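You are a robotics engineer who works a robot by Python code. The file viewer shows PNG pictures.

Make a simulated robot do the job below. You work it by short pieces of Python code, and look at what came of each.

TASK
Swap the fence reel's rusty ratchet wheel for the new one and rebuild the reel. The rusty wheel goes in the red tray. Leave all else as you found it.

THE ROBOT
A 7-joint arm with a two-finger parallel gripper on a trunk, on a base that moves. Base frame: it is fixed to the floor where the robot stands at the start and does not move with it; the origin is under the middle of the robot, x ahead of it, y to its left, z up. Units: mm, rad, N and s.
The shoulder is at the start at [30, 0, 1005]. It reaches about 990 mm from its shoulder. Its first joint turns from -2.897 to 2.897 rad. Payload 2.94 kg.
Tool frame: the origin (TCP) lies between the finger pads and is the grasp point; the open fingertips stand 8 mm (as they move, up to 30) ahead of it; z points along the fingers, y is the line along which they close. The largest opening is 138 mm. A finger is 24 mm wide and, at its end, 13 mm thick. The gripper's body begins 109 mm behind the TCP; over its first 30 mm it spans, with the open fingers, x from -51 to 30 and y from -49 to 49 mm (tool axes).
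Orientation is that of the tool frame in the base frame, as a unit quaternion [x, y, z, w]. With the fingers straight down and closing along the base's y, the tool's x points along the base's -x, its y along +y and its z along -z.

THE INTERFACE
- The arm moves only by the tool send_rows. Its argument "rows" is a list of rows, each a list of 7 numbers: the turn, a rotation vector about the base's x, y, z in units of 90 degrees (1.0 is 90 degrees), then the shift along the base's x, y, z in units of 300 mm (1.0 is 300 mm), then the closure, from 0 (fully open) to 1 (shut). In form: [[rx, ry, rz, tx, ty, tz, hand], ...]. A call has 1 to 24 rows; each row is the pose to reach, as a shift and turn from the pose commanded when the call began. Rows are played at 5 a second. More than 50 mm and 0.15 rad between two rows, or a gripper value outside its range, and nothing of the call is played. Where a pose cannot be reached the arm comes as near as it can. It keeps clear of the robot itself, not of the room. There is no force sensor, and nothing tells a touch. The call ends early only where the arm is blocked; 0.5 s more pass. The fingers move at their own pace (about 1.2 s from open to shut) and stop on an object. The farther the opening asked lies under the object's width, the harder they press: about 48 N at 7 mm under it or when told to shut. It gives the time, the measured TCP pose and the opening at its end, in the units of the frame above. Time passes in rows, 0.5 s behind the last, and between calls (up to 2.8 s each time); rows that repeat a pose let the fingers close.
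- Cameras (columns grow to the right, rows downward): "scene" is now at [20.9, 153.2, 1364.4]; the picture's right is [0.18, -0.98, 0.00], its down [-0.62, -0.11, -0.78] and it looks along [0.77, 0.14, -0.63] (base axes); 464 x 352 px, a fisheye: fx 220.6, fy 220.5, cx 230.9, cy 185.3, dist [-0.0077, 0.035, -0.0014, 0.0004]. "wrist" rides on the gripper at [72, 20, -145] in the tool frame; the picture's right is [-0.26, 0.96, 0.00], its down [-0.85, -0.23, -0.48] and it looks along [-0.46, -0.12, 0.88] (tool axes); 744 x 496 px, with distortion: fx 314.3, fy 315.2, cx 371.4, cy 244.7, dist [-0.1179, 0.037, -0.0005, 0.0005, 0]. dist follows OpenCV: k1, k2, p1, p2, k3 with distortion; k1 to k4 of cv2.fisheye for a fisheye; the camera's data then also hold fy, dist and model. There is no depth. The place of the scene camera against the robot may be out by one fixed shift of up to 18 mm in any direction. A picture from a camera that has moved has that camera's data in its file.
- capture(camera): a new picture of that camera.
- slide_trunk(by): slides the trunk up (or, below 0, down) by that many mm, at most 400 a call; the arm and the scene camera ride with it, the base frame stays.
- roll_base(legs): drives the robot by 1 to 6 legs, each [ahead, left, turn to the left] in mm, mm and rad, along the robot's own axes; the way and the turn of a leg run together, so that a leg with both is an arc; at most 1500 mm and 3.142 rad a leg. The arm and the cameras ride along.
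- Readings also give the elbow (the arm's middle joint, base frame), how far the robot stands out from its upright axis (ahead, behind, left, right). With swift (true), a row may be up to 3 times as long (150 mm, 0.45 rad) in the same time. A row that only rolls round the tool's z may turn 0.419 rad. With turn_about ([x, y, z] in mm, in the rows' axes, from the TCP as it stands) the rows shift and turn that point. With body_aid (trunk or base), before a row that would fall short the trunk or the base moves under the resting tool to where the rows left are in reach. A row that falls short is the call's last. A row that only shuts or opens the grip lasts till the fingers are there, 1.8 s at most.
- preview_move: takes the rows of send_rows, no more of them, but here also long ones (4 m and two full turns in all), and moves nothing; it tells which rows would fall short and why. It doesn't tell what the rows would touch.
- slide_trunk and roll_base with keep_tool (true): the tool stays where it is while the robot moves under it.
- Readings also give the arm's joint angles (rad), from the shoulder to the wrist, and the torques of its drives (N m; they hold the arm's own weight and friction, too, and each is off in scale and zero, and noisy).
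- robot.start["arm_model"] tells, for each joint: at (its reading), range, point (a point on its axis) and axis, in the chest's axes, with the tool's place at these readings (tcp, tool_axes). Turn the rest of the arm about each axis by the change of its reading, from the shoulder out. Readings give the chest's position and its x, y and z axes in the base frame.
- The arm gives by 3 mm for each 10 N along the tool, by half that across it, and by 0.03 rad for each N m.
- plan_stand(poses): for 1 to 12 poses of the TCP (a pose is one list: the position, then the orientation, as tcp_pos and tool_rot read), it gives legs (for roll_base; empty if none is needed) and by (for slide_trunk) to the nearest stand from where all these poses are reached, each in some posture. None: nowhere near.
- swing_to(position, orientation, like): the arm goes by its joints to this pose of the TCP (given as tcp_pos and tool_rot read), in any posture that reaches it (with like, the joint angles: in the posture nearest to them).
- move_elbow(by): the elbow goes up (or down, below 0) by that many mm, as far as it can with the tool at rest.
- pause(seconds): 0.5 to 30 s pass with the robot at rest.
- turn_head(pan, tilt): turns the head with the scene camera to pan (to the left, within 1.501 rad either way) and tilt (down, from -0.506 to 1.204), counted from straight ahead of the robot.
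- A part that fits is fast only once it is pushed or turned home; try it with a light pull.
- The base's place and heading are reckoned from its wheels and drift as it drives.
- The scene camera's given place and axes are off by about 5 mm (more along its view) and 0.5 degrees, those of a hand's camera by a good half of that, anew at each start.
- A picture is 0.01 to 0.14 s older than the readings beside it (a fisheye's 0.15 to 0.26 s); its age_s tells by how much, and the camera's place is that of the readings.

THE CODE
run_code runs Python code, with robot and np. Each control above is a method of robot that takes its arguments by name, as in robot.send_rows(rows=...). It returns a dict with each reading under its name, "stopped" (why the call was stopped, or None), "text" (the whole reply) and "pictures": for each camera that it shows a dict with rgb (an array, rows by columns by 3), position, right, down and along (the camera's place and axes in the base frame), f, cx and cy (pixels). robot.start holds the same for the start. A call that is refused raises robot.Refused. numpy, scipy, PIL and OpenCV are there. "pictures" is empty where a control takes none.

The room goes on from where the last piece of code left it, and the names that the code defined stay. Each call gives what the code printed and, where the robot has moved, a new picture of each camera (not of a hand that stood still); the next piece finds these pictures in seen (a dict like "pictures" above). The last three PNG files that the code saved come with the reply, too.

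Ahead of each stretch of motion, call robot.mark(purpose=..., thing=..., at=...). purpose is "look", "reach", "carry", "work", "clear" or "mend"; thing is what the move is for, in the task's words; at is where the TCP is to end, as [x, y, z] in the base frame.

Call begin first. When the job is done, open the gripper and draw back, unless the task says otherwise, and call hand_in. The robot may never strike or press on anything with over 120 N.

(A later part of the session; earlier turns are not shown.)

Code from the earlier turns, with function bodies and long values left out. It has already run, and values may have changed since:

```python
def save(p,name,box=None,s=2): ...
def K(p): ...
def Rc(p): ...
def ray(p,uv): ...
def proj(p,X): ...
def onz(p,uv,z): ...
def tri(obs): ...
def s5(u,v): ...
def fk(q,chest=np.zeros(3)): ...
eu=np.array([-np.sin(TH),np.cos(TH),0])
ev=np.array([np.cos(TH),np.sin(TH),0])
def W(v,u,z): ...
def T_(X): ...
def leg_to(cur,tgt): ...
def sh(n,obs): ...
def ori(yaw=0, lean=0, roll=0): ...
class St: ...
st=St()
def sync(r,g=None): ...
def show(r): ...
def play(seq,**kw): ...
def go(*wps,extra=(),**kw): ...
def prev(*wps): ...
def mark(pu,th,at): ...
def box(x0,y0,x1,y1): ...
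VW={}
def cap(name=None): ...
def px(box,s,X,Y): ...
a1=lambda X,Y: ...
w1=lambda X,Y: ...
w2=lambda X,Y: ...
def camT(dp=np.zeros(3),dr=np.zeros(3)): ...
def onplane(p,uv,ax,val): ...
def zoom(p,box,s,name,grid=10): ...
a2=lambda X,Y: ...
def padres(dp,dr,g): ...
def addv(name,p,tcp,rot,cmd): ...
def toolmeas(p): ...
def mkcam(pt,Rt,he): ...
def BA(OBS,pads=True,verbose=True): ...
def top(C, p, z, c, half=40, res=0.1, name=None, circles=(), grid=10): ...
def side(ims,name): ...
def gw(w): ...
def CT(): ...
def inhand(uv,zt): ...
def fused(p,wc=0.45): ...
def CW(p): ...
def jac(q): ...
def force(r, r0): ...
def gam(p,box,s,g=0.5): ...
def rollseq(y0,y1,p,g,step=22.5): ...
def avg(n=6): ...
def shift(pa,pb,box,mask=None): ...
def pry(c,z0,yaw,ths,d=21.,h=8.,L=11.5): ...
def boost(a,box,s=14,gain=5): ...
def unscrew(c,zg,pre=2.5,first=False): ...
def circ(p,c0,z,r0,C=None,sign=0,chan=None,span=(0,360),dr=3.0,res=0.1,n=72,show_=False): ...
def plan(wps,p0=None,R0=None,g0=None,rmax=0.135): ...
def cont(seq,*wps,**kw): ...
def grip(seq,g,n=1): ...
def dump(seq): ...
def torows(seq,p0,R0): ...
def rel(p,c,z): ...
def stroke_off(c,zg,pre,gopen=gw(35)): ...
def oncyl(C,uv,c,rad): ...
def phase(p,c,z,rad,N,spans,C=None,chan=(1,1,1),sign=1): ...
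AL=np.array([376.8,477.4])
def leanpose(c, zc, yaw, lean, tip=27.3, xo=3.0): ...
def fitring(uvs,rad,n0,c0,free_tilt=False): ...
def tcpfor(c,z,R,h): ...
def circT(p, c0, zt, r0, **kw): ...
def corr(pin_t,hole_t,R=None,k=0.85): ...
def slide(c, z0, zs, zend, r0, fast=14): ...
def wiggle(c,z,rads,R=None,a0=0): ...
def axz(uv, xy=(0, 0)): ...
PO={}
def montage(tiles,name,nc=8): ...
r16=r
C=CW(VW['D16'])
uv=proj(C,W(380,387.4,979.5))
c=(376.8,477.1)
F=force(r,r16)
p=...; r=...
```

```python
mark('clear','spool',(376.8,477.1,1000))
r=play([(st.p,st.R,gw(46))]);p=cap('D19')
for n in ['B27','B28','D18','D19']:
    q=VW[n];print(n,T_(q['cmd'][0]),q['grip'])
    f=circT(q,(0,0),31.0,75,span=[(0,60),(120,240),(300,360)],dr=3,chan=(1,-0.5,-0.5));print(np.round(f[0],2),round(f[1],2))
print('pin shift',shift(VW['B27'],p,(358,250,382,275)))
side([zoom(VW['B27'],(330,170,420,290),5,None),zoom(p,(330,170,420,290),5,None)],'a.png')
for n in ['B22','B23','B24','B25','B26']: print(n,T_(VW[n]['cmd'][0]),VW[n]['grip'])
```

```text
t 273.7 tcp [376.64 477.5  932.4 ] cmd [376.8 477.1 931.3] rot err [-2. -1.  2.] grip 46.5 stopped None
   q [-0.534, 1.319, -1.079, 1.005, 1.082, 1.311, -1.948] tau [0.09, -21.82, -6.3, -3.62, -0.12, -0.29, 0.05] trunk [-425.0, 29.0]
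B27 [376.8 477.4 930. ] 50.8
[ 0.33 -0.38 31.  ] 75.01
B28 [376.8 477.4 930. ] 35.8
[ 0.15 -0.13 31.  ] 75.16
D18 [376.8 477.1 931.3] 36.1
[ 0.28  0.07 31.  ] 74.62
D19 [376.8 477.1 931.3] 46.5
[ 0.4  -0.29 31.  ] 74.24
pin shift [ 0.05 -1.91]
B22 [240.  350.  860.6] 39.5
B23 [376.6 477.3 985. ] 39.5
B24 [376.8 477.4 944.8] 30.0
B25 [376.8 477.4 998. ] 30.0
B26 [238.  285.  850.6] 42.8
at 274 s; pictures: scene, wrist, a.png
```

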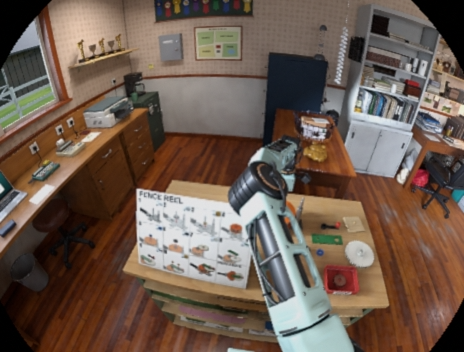

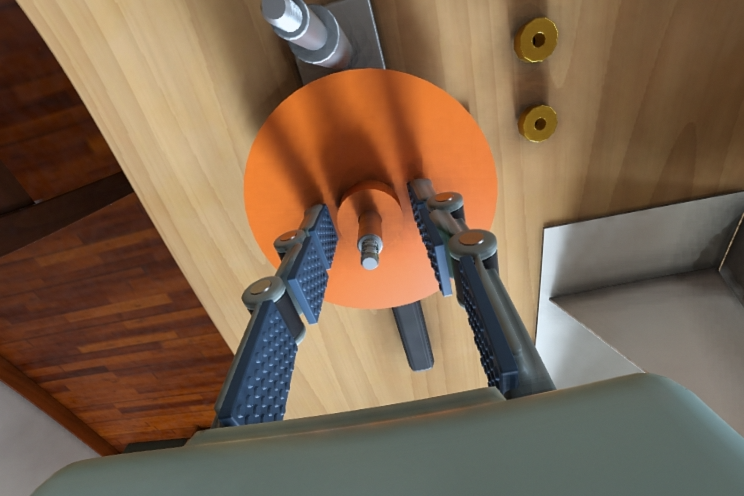

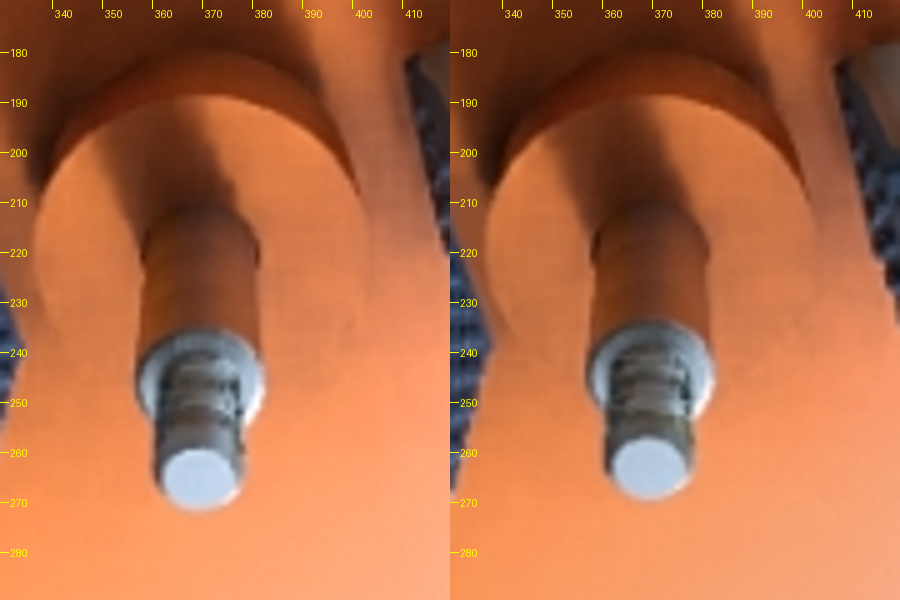

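```python
seq=plan([dict(p=(376.8,477.1,1004),step=30,rad=7)])
mark('reach','blue spacer',(238,285,850.6))
r=go(dict(p=(376.8,477.1,1005),step=30,rad=8),dict(p=(300,430,1003),rad=40,g=gw(42)),dict(p=(238,285,895),rad=25),dict(p=(238,285,850.6),step=14))
p=cap('D20')
d=shift(VW['B26'],p,(345,175,395,225));print('shift vs parked',d)
side([zoom(VW['B26'],(310,150,430,260),5,None),zoom(p,(310,150,430,260),5,None)],'a.png')
```

```text
t 276.7 tcp [238.43 284.98 850.1 ] cmd [238.  285.  850.6] rot err [-1.  2.  2.] grip 42.4 stopped None
   q [-0.428, 1.265, -1.012, 1.634, 1.246, 1.019, -2.63] tau [0.29, -18.05, -8.28, -2.94, -0.07, -0.25, -0.03] trunk [-425.0, 29.0]
shift vs parked [ 0.9  -0.71]
at 277 s; pictures: scene, wrist, a.png
```

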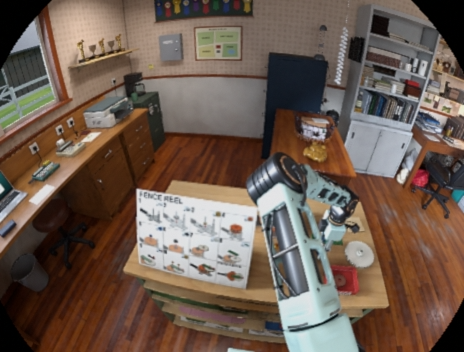

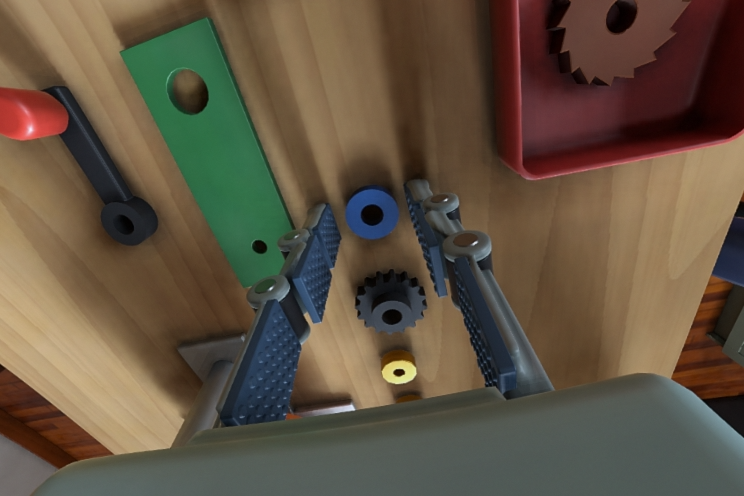

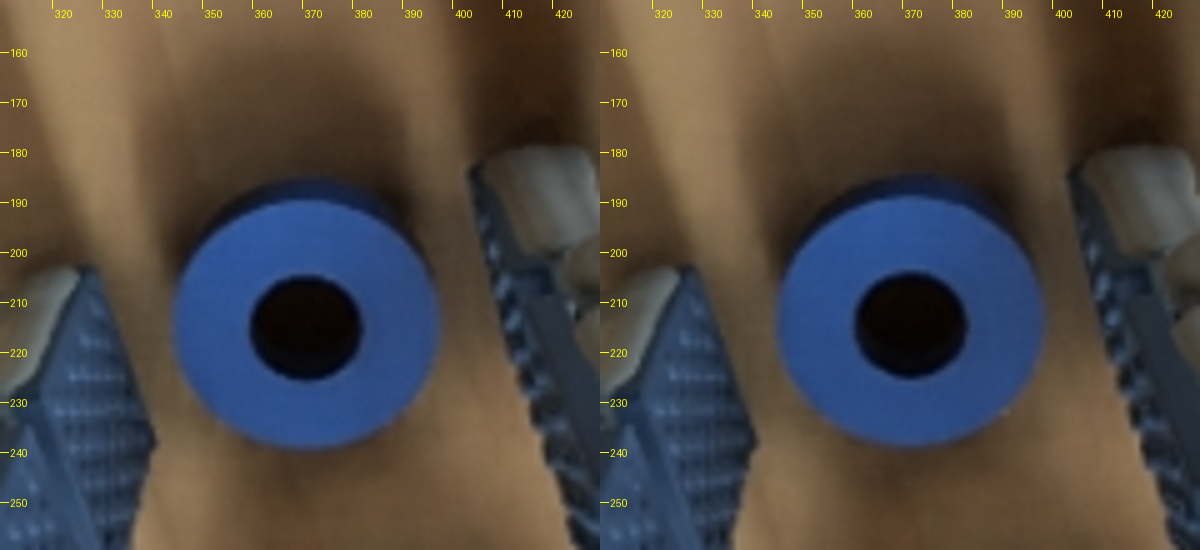

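```python
play([(st.p,st.R,1.0)]);print(st.r['grip_width'])
mark('carry','blue spacer',(376.8,477.2,945))
r=go(dict(p=(238,285,890),step=26,rad=25),dict(p=(300,440,1006),rad=45),dict(p=(376.8,477.2,1003),rad=4),dict(p=(376.8,477.2,998),step=5));r21=r
p=cap('D21')
for n in ['B24','B25','D21']:
    q=VW[n];b=circT(q,(0,0),22.5,6.4,dr=2,chan=(0,0,-1));h=circT(q,(0,0),22.5,15,dr=2,span=[(0,50),(130,230),(310,360)])
    print(n,'bore',np.round(b[0],2),round(b[1],2),round(b[2],2),'outer',np.round(h[0],2),round(h[1],2),round(h[2],2))
print('ring',shift(VW['B25'],p,(345,186,395,240)),'pinR',shift(VW['B25'],p,(300,22,335,60)))
side([zoom(VW['B25'],(320,150,420,260),6,None),zoom(p,(320,150,420,260),6,None)],'a.png')
```

```text
t 277.7 tcp [238.72 285.56 850.9 ] cmd [238.  285.  850.6] rot err [-1.  2.  2.] grip 30.1 stopped None
   q [-0.428, 1.262, -1.012, 1.635, 1.246, 1.019, -2.63] tau [0.54, -17.54, -8.05, -2.98, -0.08, -0.15, 0.07] trunk [-425.0, 29.0]
30.1
t 280.1 tcp [376.49 476.75 999.5 ] cmd [376.8 477.2 998. ] rot err [-1.  2.  2.] grip 30.1 stopped None
   q [-0.538, 1.253, -1.15, 0.974, 1.066, 1.426, -1.934] tau [0.08, -21.88, -6.71, -3.92, -0.01, -0.2, 0.02] trunk [-425.0, 29.0]
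B24 bore [-0.09 -0.41 22.5 ] 6.75 0.29 outer [ 0.01 -0.3  22.5 ] 15.12 0.09
B25 bore [-0.36 -0.27 22.5 ] 6.15 0.09 outer [ 0.04 -0.3  22.5 ] 15.08 0.08
D21 bore [ 0.75 -0.05 22.5 ] 6.13 0.1 outer [ 1.07 -0.1  22.5 ] 14.92 0.09
ring [-0.15 -1.62] pinR [-1.17  0.74]
at 280 s; pictures: scene, wrist, a.png
```

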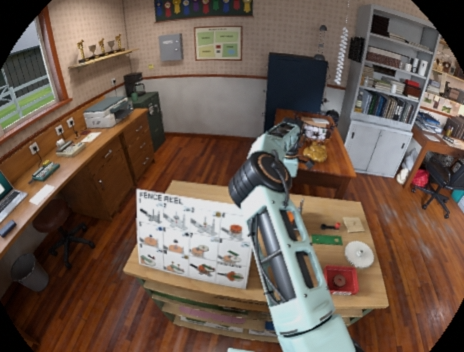

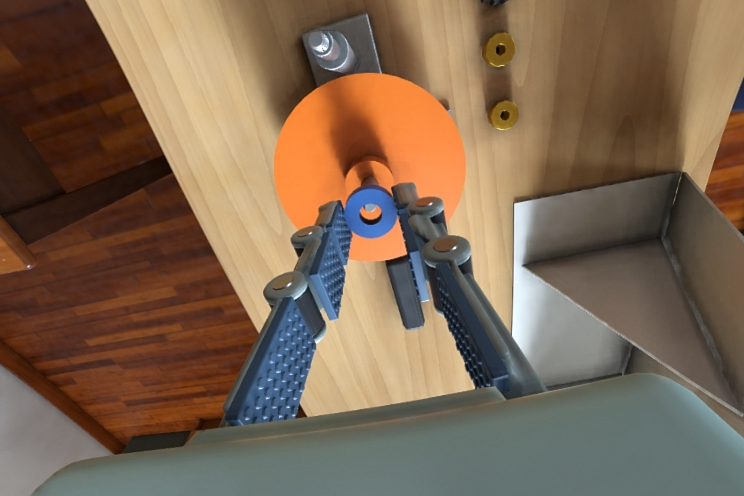

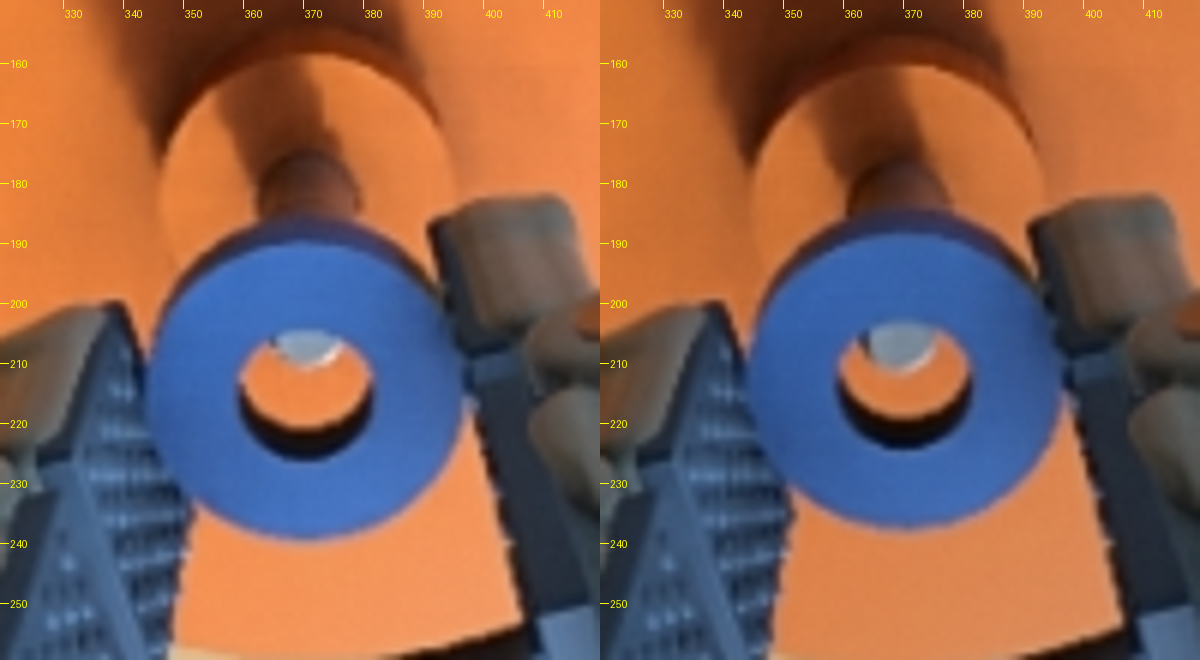

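```python
def b2t(p,X):
    pt,Rt=fused(p);return Rt.inv().apply(W(*X)-pt)
def t2b(p,h):
    pt,Rt=fused(p);return T_(pt+Rt.apply(h))
for n in ['B25','D21']:
    q=VW[n]
    f=circ(q,(376.7,477.3),899.5,75,span=[(0,70),(110,360)],dr=3,chan=(1,-0.5,-0.5))
    hb=circ(q,(376.7,477.3),916.5,18,span=[(200,340)],dr=2)
    print(n,'tool',T_(fused(q)[0]),'flange',np.round(f[0],2),round(f[1],2),'hub',np.round(hb[0],2),round(hb[1],2))
    for zt in (22.5,23.3):
        h=circT(q,(0,0),zt,15,dr=2,span=[(0,50),(130,230),(310,360)]);print('  ring',zt,t2b(q,h[0]),round(h[1],2))
def gim(im,g=1): return im
side([top(CW(VW[n]),VW[n],961.3,(376.7,477.2),10,0.035,None,[(376.7,477.2,3.1),(376.7,477.2,3.9)],2) for n in ['B25','D21']],'a.png')
side([zoom(VW[n],(355,195,385,230),18,None,5) for n in ['B25','D21']],'b.png')
```

```text
B25 tool [376.62 477.11 998.34] flange [376.55 477.29] 74.87 hub [376.58 476.75] 17.71
  ring 22.5 [376.93 477.06 975.84] 15.08
  ring 23.3 [377.03 477.4  975.04] 15.15
D21 tool [376.31 476.98 998.55] flange [377.48 478.11] 75.05 hub [377.55 477.65] 17.85
  ring 22.5 [376.4  475.91 976.05] 14.92
  ring 23.3 [376.47 476.25 975.25] 14.97
at 280 s; pictures: a.png, b.png
```

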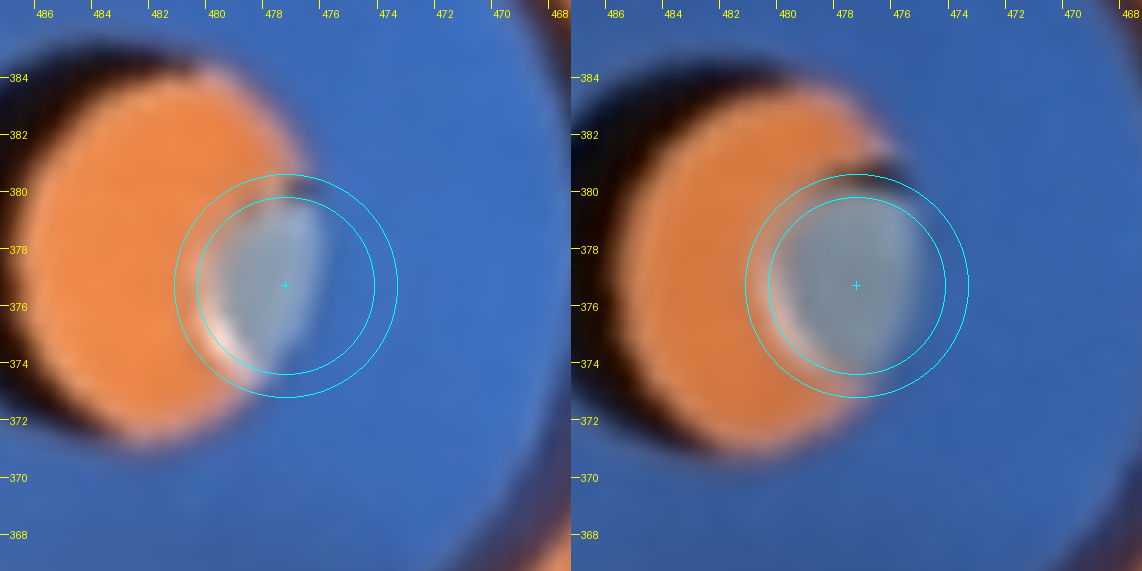

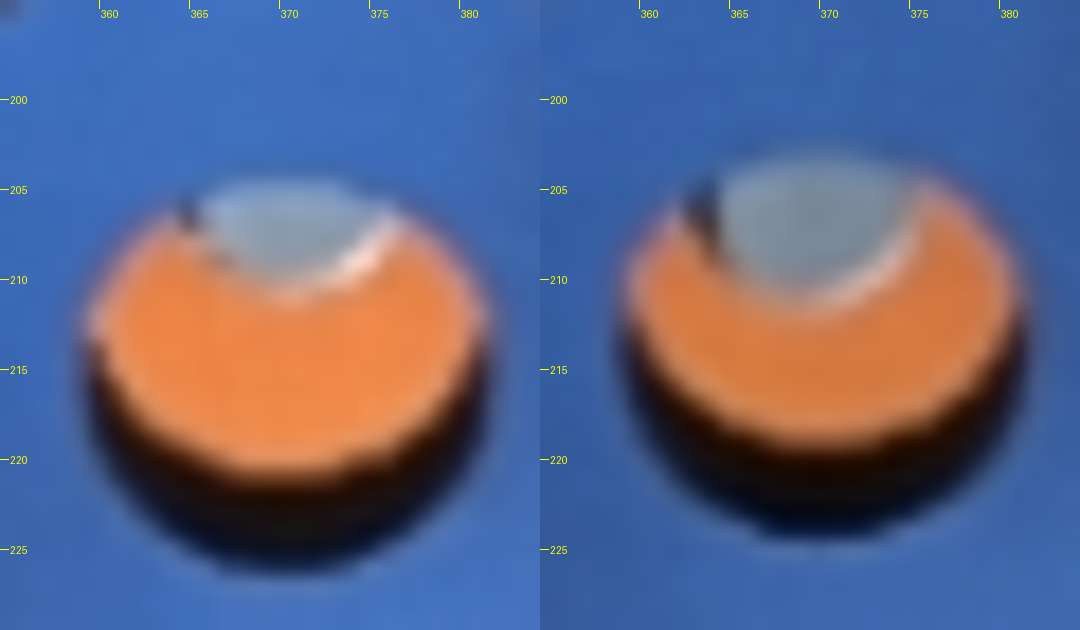

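```python
c=(377.3,478.0)
r=go(dict(p=(*c,993),step=4),dict(p=(*c,979),step=6));print(force(r,r21));r22=r
p=cap('D22')
for n in ['B24','D22']:
    q=VW[n];pt=T_(fused(q)[0])
    pin=circ(q,(376.7,477.2),961.3,3.1,dr=1.2,chan=(1,1,1))
    h=circT(q,(0,0),22.8,15,dr=2,span=[(0,50),(130,230),(310,360)])
    f=circ(q,(376.7,477.3),899.5,75,span=[(0,70),(110,360)],dr=3,chan=(1,-0.5,-0.5))
    print(n,'tool',pt,'pin',np.round(pin[0],2),round(pin[1],2),round(pin[2],2),'ring',t2b(q,h[0]),round(h[1],2),'flange',np.round(f[0],2))
side([top(CW(p),p,z,(376.7,477.2),10,0.035,None,[(376.7,477.2,3.1),(376.7,477.2,6.3)],2) for z in [961.3,T_(fused(p)[0])[2]-22.8]],'a.png')
```

```text
t 281.3 tcp [378.   478.81 979.3 ] cmd [377.3 478.  979. ] rot err [-1.  2.  2.] grip 30.1 stopped None
   q [-0.536, 1.276, -1.129, 0.979, 1.072, 1.395, -1.934] tau [0.63, -21.54, -6.78, -4.19, -0.13, -0.19, 0.06] trunk [-425.0, 29.0]
[-0.05  0.53  0.3 ]
B24 tool [376.34 477.82 944.98] pin [376.37 476.78] 2.96 0.1 ring [376.66 477.94 922.18] 15.14 flange [376.44 477.55]
D22 tool [377.39 478.42 979.16] pin [377.13 477.42] 3.18 0.09 ring [377.55 477.46 956.36] 14.95 flange [377.5  478.18]
at 281 s; pictures: scene, wrist, a.png
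```

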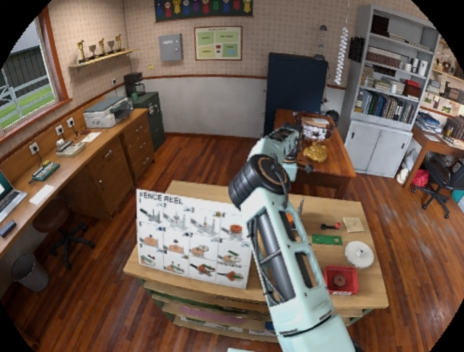

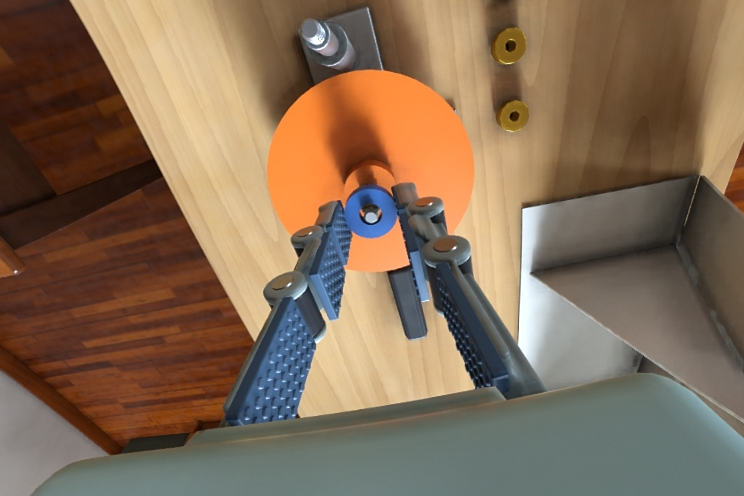

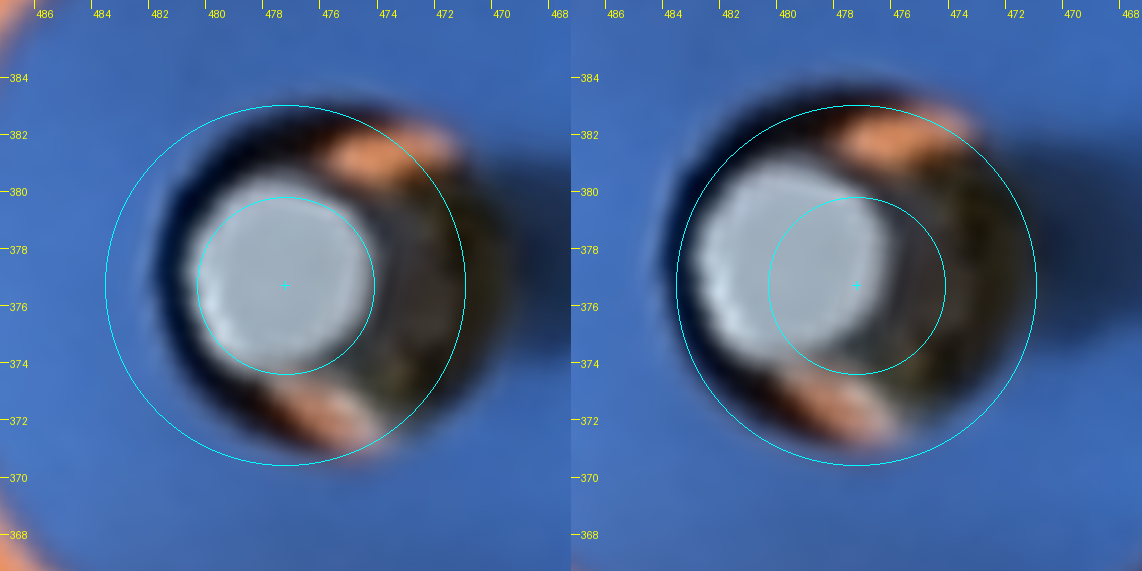

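```python
c=(377.1,478.3)
r=go(dict(p=(*c,976.5),step=2),dict(p=(*c,970),step=2.5));F=force(r,r22);print('F',F)
p=cap('D23');s_=shift(VW['D22'],p,(345,186,396,200));print(s_)
if F[2]<4 and np.linalg.norm(s_)<0.6:
    r=go(dict(p=(*c,951),step=10),dict(p=(*c,945.3),step=3));print(force(r,r22));p=cap('D24')
    h=circT(p,(0,0),22.8,15,dr=2,span=[(0,50),(130,230),(310,360)]);print(h)
side([zoom(VW['B24'],(325,170,415,270),6,None),zoom(p,(325,170,415,270),6,None)],'a.png')
```

```text
t 282.8 tcp [377.52 479.12 970.  ] cmd [377.1 478.3 970. ] rot err [-1.  2.  2.] grip 30.1 stopped None
   q [-0.536, 1.285, -1.121, 0.983, 1.073, 1.379, -1.936] tau [-0.31, -21.02, -6.68, -4.57, 0.04, -0.12, 0.08] trunk [-425.0, 29.0]
F [-0.03 -1.    0.66]
[ 0.04 -0.01]
t 284.0 tcp [377.31 479.17 947.6 ] cmd [377.1 478.3 945.3] rot err [-1.  2.  2.] grip 30.1 stopped None
   q [-0.532, 1.311, -1.096, 0.991, 1.079, 1.34, -1.939] tau [0.93, -19.8, -5.62, -4.16, 0.07, -0.2, 0.05] trunk [-425.0, 29.0]
[-0.48 -0.24  3.21]
(array([ 0.89, -0.18, 22.8 ]), np.float64(14.949509649714589), np.float64(0.11170507191911305))
at 284 s; pictures: scene, wrist, a.png
```

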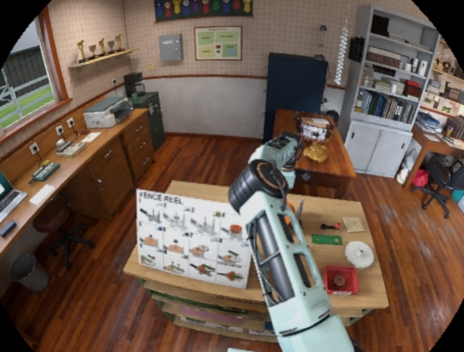

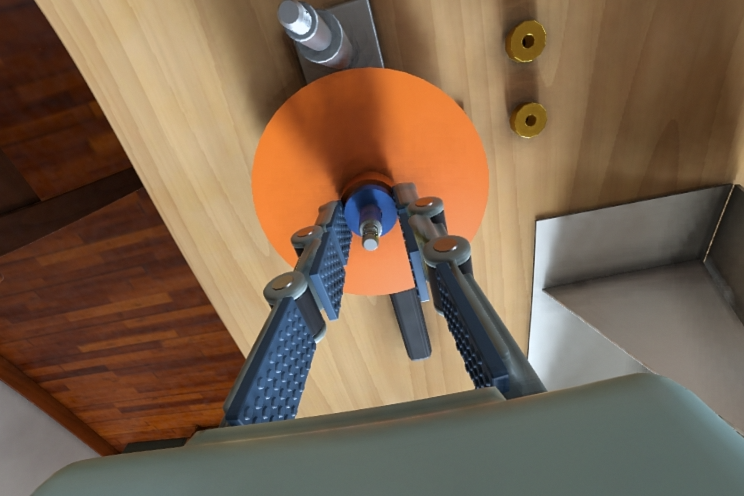

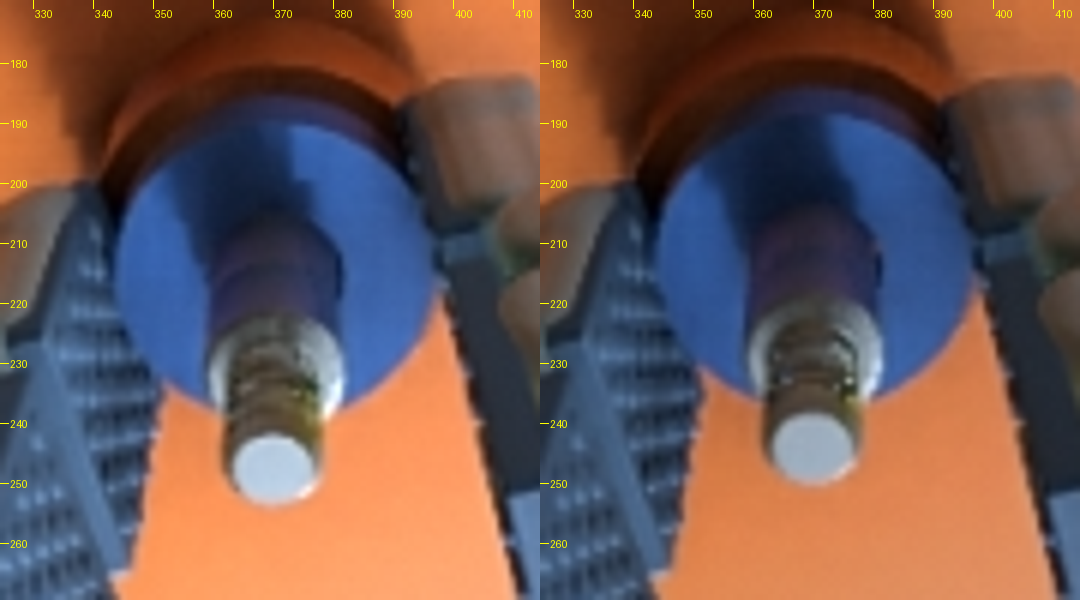

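```python
mark('clear','blue spacer',(*c,1003))
play([(st.p,st.R,gw(39))])
mark('reach','black pinion',(240,350,860.6))
r=go(dict(p=(*c,1005),step=30,rad=8),dict(p=(300,435,1003),rad=40),dict(p=(240,350,905),rad=25),dict(p=(240,350,860.6),step=14))
p=cap('D25')
d=shift(VW['B22'],p,(345,175,395,225));print('shift vs parked',d)
side([zoom(VW['B22'],(310,150,430,260),5,None),zoom(p,(310,150,430,260),5,None)],'a.png')
```

```text
t 284.6 tcp [377.63 478.63 945.2 ] cmd [377.1 478.3 945.3] rot err [-1.  2.  2.] grip 39.3 stopped None
   q [-0.534, 1.311, -1.094, 0.993, 1.08, 1.339, -1.941] tau [1.06, -21.38, -7.1, -4.48, -0.15, -0.15, 0.01] trunk [-425.0, 29.0]
t 287.5 tcp [239.83 349.78 860.3 ] cmd [240.  350.  860.6] rot err [-1.  2.  2.] grip 39.3 stopped None
   q [-0.567, 1.236, -1.023, 1.681, 1.241, 1.018, -2.527] tau [-0.1, -18.27, -8.28, -3.44, -0.18, -0.11, 0.07] trunk [-425.0, 29.0]
shift vs parked [0.75 2.37]
at 287 s; pictures: scene, wrist, a.png
```

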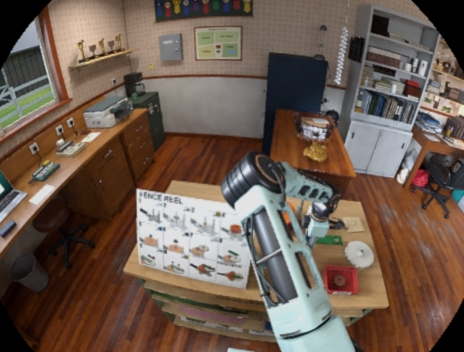

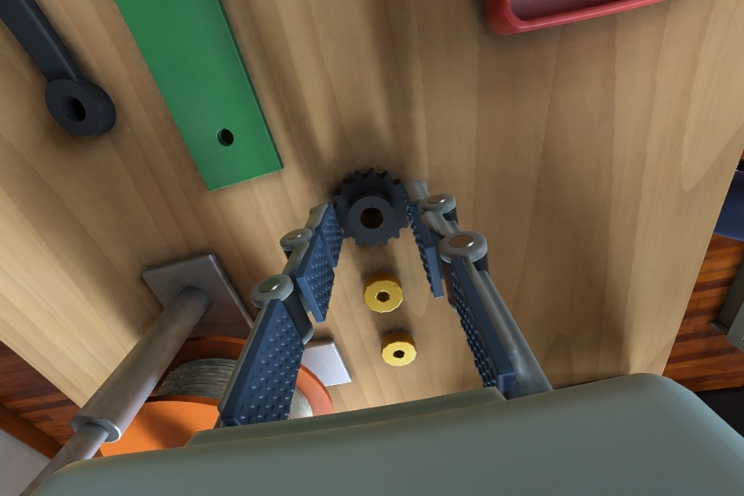

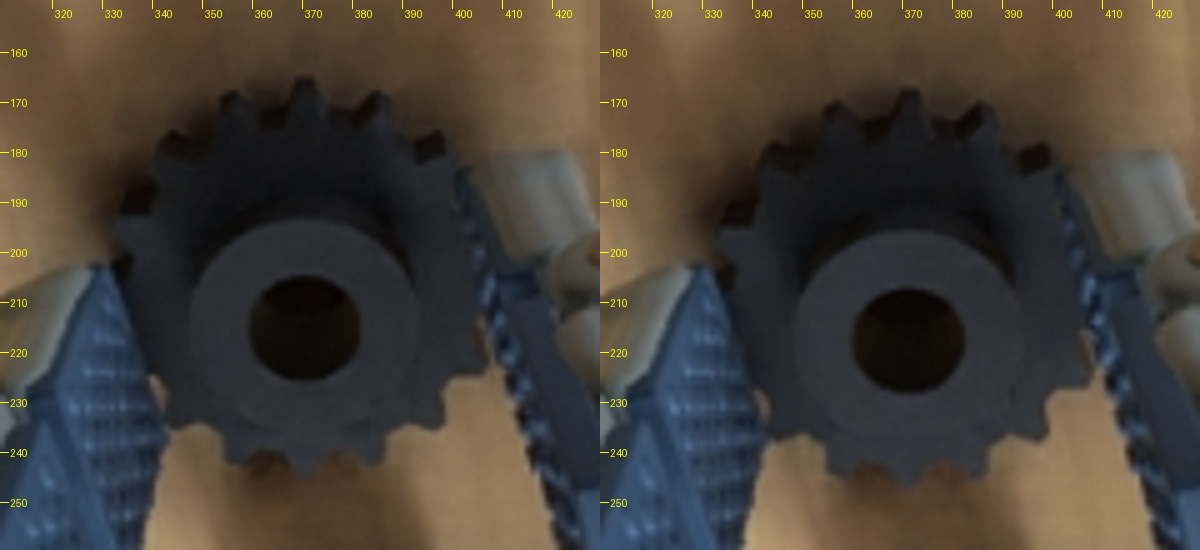

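```python
play([(st.p,st.R,1.0)]);p=cap('D26')
def pin_bore(q,zt=20.5):
    b=circT(q,(0,0),zt,6.3,dr=2.2,chan=(-1,-1,-1));return b
for n in ['B20','B21','D26']:
    b=pin_bore(VW[n]);print(n,np.round(b[0],2),round(b[1],2),round(b[2],2))
d=shift(VW['B21'],p,(345,190,395,240));print(d)
h=pin_bore(p)[0]-pin_bore(VW['B21'])[0];off=st.R.apply(h);off=np.array([off@ev,off@eu]);print('off',off)
assert np.linalg.norm(off)<2.5
c=tuple(np.array([377.0,477.5])-off)
mark('carry','black pinion',(*c,963))
r=go(dict(p=(240,350,905),step=26,rad=25),dict(p=(300,445,1016),rad=45),dict(p=(*c,1013),rad=4),dict(p=(*c,1008),step=5));r27=r
p=cap('D27')
print('part',shift(VW['B21'],p,(345,190,395,240)),'pinR',shift(VW['B21'],p,(303,24,335,60)))
side([zoom(VW['B21'],(320,150,420,260),6,None),zoom(p,(320,150,420,260),6,None)],'a.png')
```

```text
t 288.2 tcp [241.08 350.15 861.9 ] cmd [240.  350.  860.6] rot err [-1.  2.  2.] grip 26.0 stopped None
   q [-0.569, 1.234, -1.023, 1.681, 1.239, 1.019, -2.524] tau [0.69, -16.26, -7.75, -3.61, -0.01, -0.14, 0.05] trunk [-425.0, 29.0]
B20 [ 1.04  0.12 20.5 ] 6.27 0.8
B21 [ 0.33 -0.05 20.5 ] 6.26 0.06
D26 [ 0.16  0.07 20.5 ] 6.28 0.01
[0.17 0.  ]
off [-0.12  0.16]
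t 290.5 tcp [ 377.21  477.72 1008.8 ] cmd [ 377.12  477.34 1008.  ] rot err [-2. -1. -0.] grip 26.0 stopped None
   q [-0.534, 1.237, -1.15, 0.962, 1.054, 1.442, -1.923] tau [0.59, -21.86, -6.86, -5.03, -0.22, -0.13, 0.01] trunk [-425.0, 29.0]
part [0.24 0.38] pinR [ 2.14 -1.21]
at 290 s; pictures: scene, wrist, a.png
```

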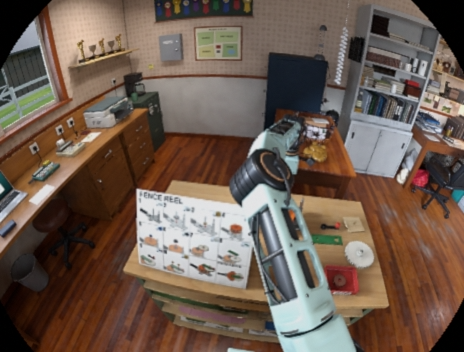

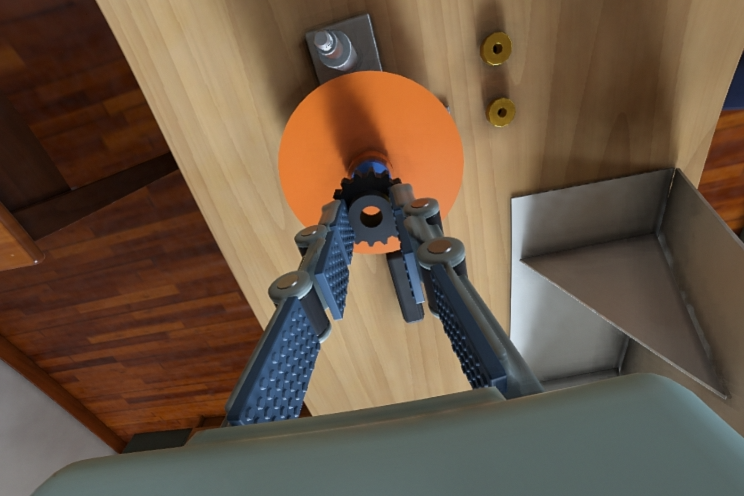

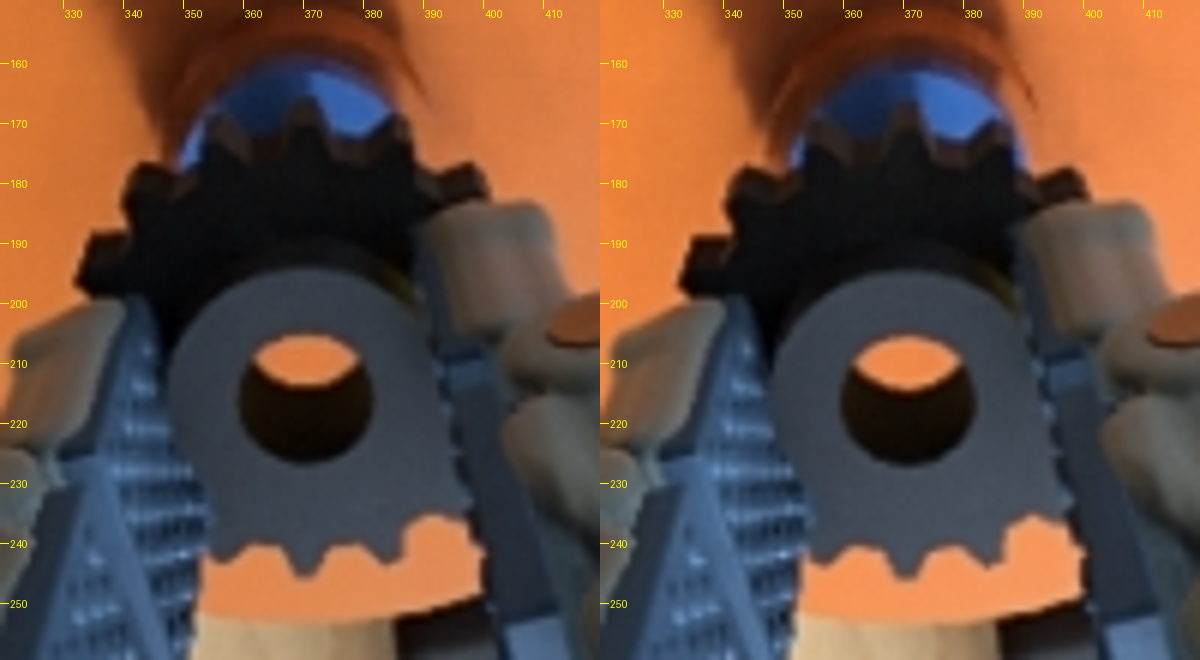

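```python
print(T_(VW['B21']['cmd'][0]),T_(fused(VW['B21'])[0]),T_(fused(VW['D27'])[0]))
c=(376.6,477.4)
r=go(dict(p=(*c,1003),step=4),dict(p=(*c,988),step=6));print(force(r,r27));r28=r
p=cap('D28')
for n in ['B20','D28']:
    q=VW[n];pt=T_(fused(q)[0])
    pin=circ(q,(376.8,477.3),960.9,3.1,dr=1.2,chan=(1,1,1),span=(0,360) if n=='B20' else [(10,190)])
    h=pin_bore(VW['B21'] if n=='B20' else q)
    f=circ(q,(376.7,477.3),899.5,75,span=[(0,70),(110,360)],dr=3,chan=(1,-0.5,-0.5))
    print(n,'tool',pt,'pin',np.round(pin[0],2),round(pin[1],2),round(pin[2],2),'bore',t2b(q,h[0]),round(h[1],2),'flange',np.round(f[0],2))
side([top(CW(p),p,z,(376.7,477.2),10,0.035,None,[(376.7,477.2,3.1),(376.7,477.2,6.3)],2) for z in [960.9,T_(fused(p)[0])[2]-20.5]],'a.png')
```

```text
[ 376.6  477.3 1008. ] [ 376.59  477.51 1008.21] [ 377.02  477.68 1008.33]
t 291.7 tcp [376.61 478.61 989.8 ] cmd [376.6 477.4 988. ] rot err [-1.  2.  2.] grip 26.0 stopped None
   q [-0.536, 1.257, -1.129, 0.979, 1.058, 1.405, -1.932] tau [0.97, -21.06, -6.43, -4.14, -0.19, -0.27, -0.01] trunk [-425.0, 29.0]
[-0.3   0.42  1.75]
B20 tool [376.69 477.22 963.38] pin [377.02 476.9 ] 3.13 0.09 bore [376.71 476.96 942.88] 6.26 flange [377.14 477.07]
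D28 tool [376.57 477.78 988.53] pin [375.92 473.92] 5.83 0.12 bore [376.48 477.69 968.03] 6.24 flange [377.25 477.77]
at 292 s; pictures: scene, wrist, a.png
```

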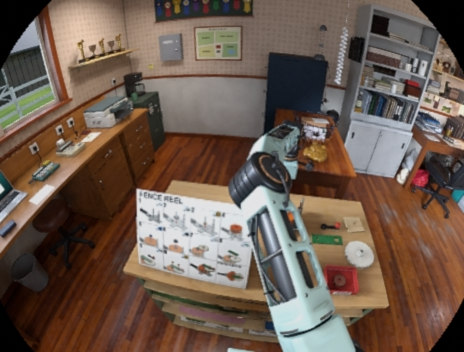

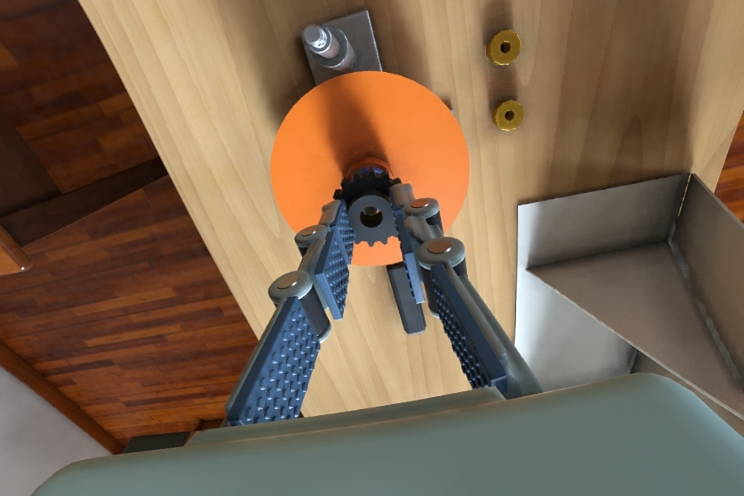

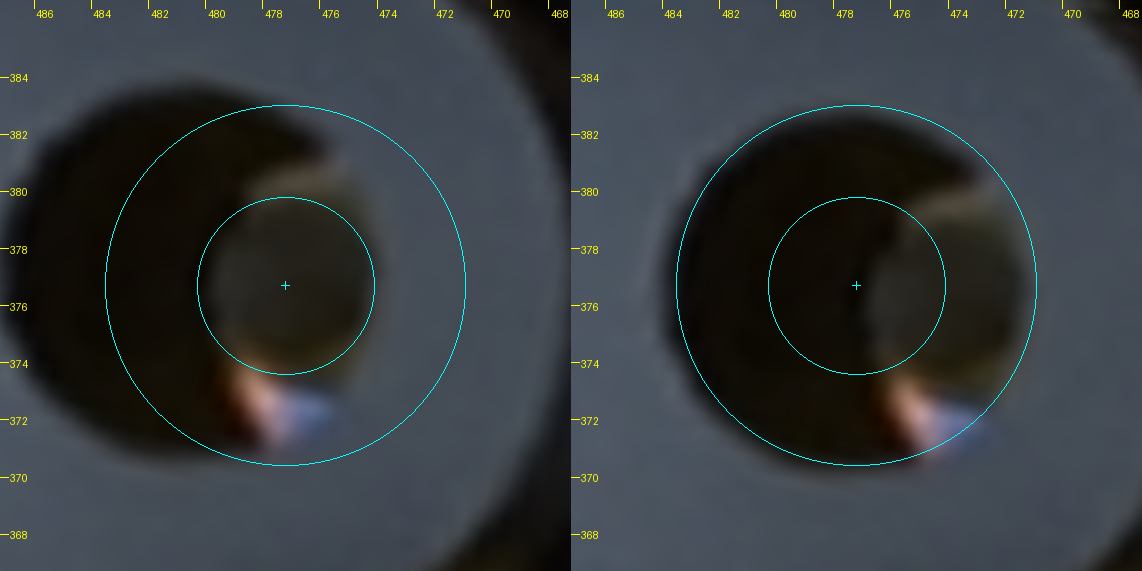

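```python
c=(376.9,477.1)
r=go(dict(p=(*c,986.5),step=1.5),dict(p=(*c,980),step=2.5));F=force(r,r28);print('F',F)
p=cap('D29');print(np.round(pin_bore(p)[0],2))
if F[2]<3.5:
    r=go(dict(p=(*c,969),step=8),dict(p=(*c,963.5),step=3));print(force(r,r28));p=cap('D30')
side([zoom(VW['B20'],(325,160,415,260),6,None),zoom(p,(325,160,415,260),6,None)],'a.png')
```

```text
t 292.9 tcp [376.64 478.01 985.5 ] cmd [376.9 477.1 980. ] rot err [-3. -3. -0.] grip 26.0 stopped None
   q [-0.536, 1.262, -1.124, 0.983, 1.058, 1.395, -1.934] tau [0.57, -16.48, -4.44, -2.75, -0.05, -0.18, 0.06] trunk [-425.0, 29.0]
F [ 0.2  -0.46  7.63]
[ 0.18  0.09 20.5 ]
at 293 s; pictures: scene, wrist, a.png
```

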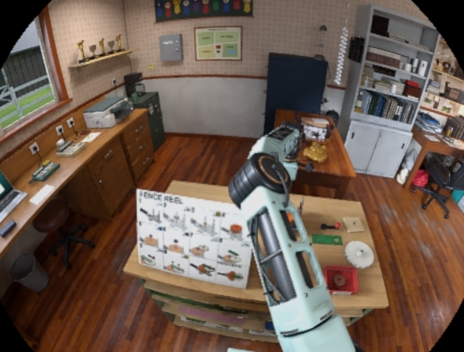

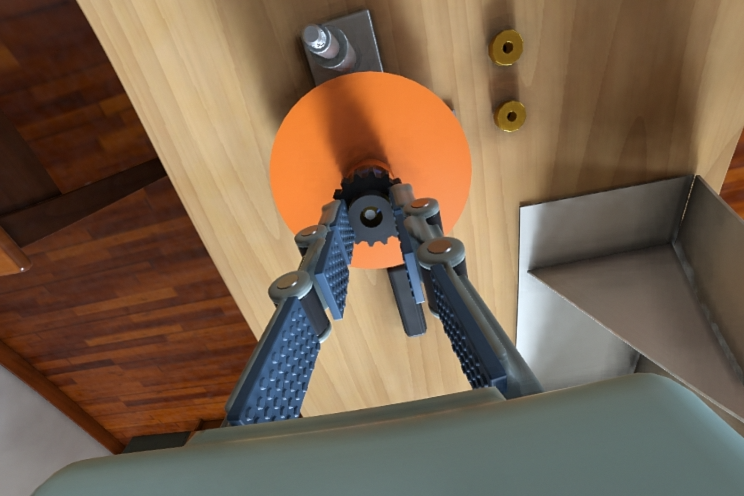

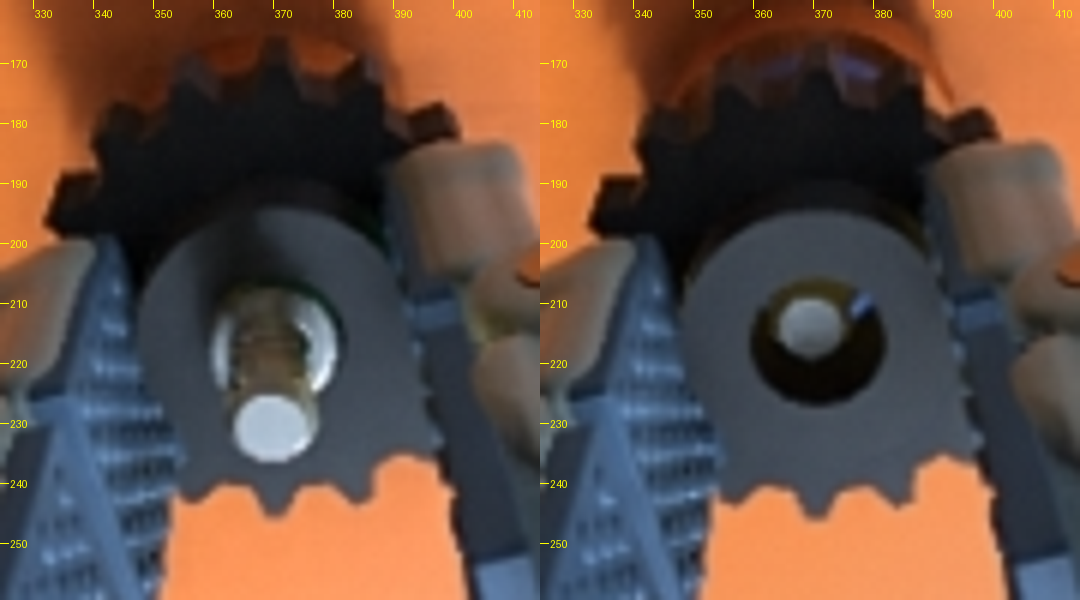

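```python
p=VW['D29']
for zt in (23.5,24.2):
    pin=circT(p,(0,-0.6),zt,3.1,dr=1.2,chan=(1,1,1));b=pin_bore(p);print(zt,np.round(pin[0],2),round(pin[1],2),round(pin[2],2),np.round(b[0],2),corr(pin[0],b[0],k=1))
q=VW['B20']
for zt in (2,2.5,3):
    pin=circT(q,(0,-0.3),zt,3.1,dr=1.2,chan=(1,1,1));b=pin_bore(VW['B21']);print('B20',zt,np.round(pin[0],2),round(pin[1],2),corr(pin[0],b[0],k=1))
print(T_(fused(p)[0]),T_(toolmeas(p)[0]),T_(toolmeas(VW['D28'])[0]))
```

```text
23.5 [ 0.59 -0.48 23.5 ] 2.99 0.02 [ 0.18  0.09 20.5 ] [ 0.58 -0.39]
24.2 [ 0.3  -0.56 24.2 ] 3.01 0.0 [ 0.18  0.09 20.5 ] [ 0.65 -0.1 ]
B20 2 [ 0.56 -0.25  2.  ] 3.12 [ 0.21 -0.23]
B20 2.5 [ 0.33 -0.3   2.5 ] 3.14 [0.25 0.  ]
B20 3 [ 0.09 -0.38  3.  ] 3.14 [0.32 0.25]
[376.43 477.49 982.96] [376.05 477.8  985.38] [376.54 478.09 988.97]
at 293 s; pictures: none, as the robot has not moved
```

```python
mark('mend','black pinion',(377.3,476.9,963.5))
seq=[(W(*x),st.R,1.0) for x in [(377.1,477.0,983.2),(377.7,476.8,983.2),(378.2,476.6,983.0),(378.5,476.5,982.5),(377.4,476.9,981),(377.3,476.9,979.5)]]
r=play(seq);F=force(r,r28);print('F',F)
p=cap('D29b')
if F[2]<4 and r['tcp_pos'][2]<983:
    c=(377.2,477.0);mark('carry','black pinion',(*c,963.5))
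    r=go(dict(p=(*c,969),step=8),dict(p=(*c,963.5),step=3));print(force(r,r28));p=cap('D30')
side([zoom(VW['B20'],(325,160,415,260),6,None),zoom(p,(325,160,415,260),6,None)],'a.png')
```

```text
t 294.5 tcp [377.53 477.17 980.5 ] cmd [377.3 476.9 979.5] rot err [-3.  0.  2.] grip 26.0 stopped None
   q [-0.532, 1.267, -1.117, 0.979, 1.056, 1.391, -1.932] tau [0.59, -21.98, -6.74, -4.44, 0.03, -0.31, -0.01] trunk [-425.0, 29.0]
F [-0.34 -0.57 -1.34]
t 295.6 tcp [377.39 477.35 965.4 ] cmd [377.2 477.  963.5] rot err [-3.  0.  2.] grip 26.0 stopped None
   q [-0.531, 1.283, -1.1, 0.984, 1.059, 1.365, -1.934] tau [0.76, -19.91, -5.44, -4.31, -0.1, -0.28, 0.01] trunk [-425.0, 29.0]
[-0.28 -0.52  2.16]
at 296 s; pictures: scene, wrist, a.png
```

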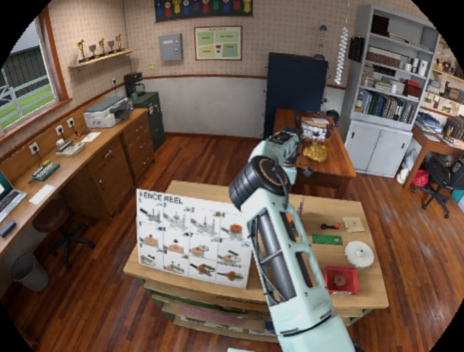

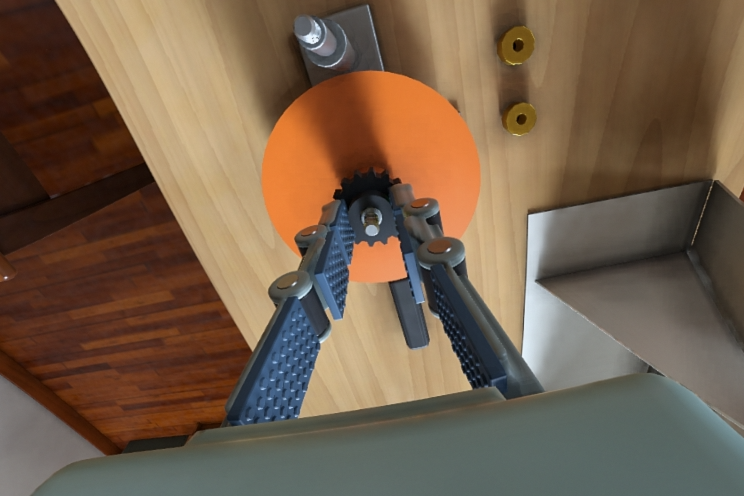

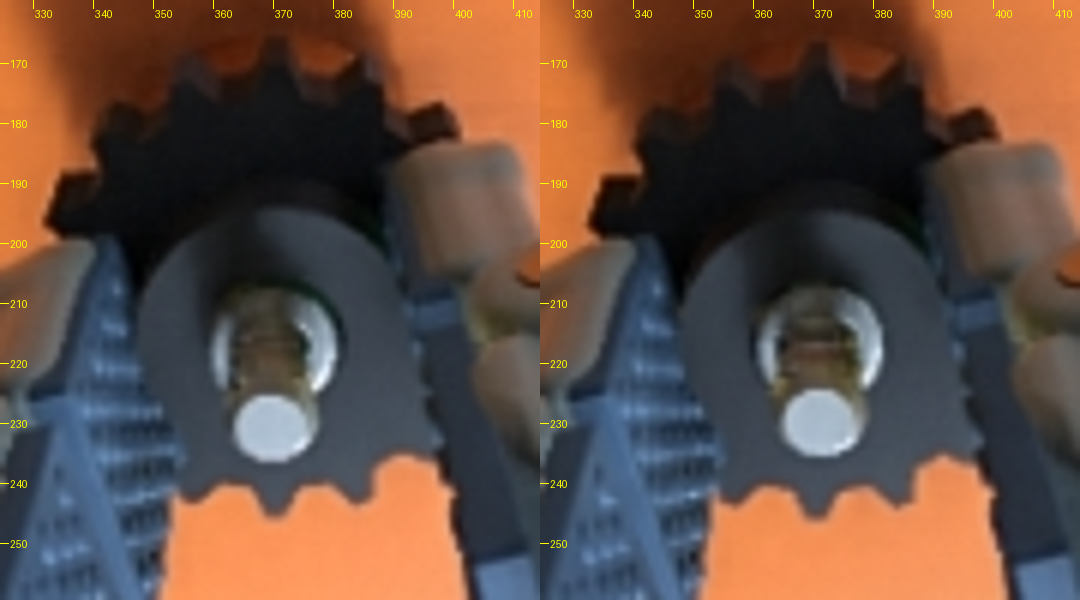

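```python
mark('clear','black pinion',(*c,1003))
play([(st.p,st.R,gw(36))]);p=cap('D31')
mark('reach','big white gear',(243,100,861))
r=go(dict(p=(*c,1005),step=30,rad=8),dict(p=(300,435,1003),rad=45),dict(p=(243,100,915),rad=35,g=gw(44)),dict(p=(243,100,861),step=16))
p=cap('D32')
print('pinion phase',phase(VW['D31'],(377,477.2),932.5,22,16,[(25,155)],chan=(1,0,0),sign=-1),phase(VW['B19'],AL,932.5,22,16,[(25,155)],chan=(1,0,0),sign=-1))
print(T_(VW['B18']['cmd'][0]),'shift vs parked',shift(VW['B18'],p,(345,175,395,235)))
side([zoom(VW['B18'],(310,150,430,260),5,None),zoom(p,(310,150,430,260),5,None)],'a.png')
side([zoom(VW['B20'],(325,160,415,260),6,None),zoom(VW['D31'],(325,160,415,260),6,None)],'b.png')
```

```text
t 296.2 tcp [375.88 477.23 963.7 ] cmd [377.2 477.  963.5] rot err [-3.  0.  2.] grip 36.8 stopped None
   q [-0.531, 1.285, -1.1, 0.988, 1.061, 1.363, -1.936] tau [0.0, -21.35, -7.08, -3.92, -0.07, -0.18, 0.04] trunk [-425.0, 29.0]
t 299.7 tcp [242.19 101.17 860.  ] cmd [243. 100. 861.] rot err [ 3. -0.  2.] grip 44.8 stopped None
   q [0.007, 1.347, -1.026, 1.286, 1.169, 1.138, -2.745] tau [0.22, -20.84, -7.91, -3.38, -0.01, -0.23, -0.04] trunk [-425.0, 29.0]
pinion phase (np.float64(9.764346406484355), np.float64(63.76769382515498)) (np.float64(9.278740445822576), np.float64(81.93231657517529))
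[243. 100. 862.] shift vs parked [-0.46  0.61]
at 300 s; pictures: scene, wrist, a.png, b.png
```

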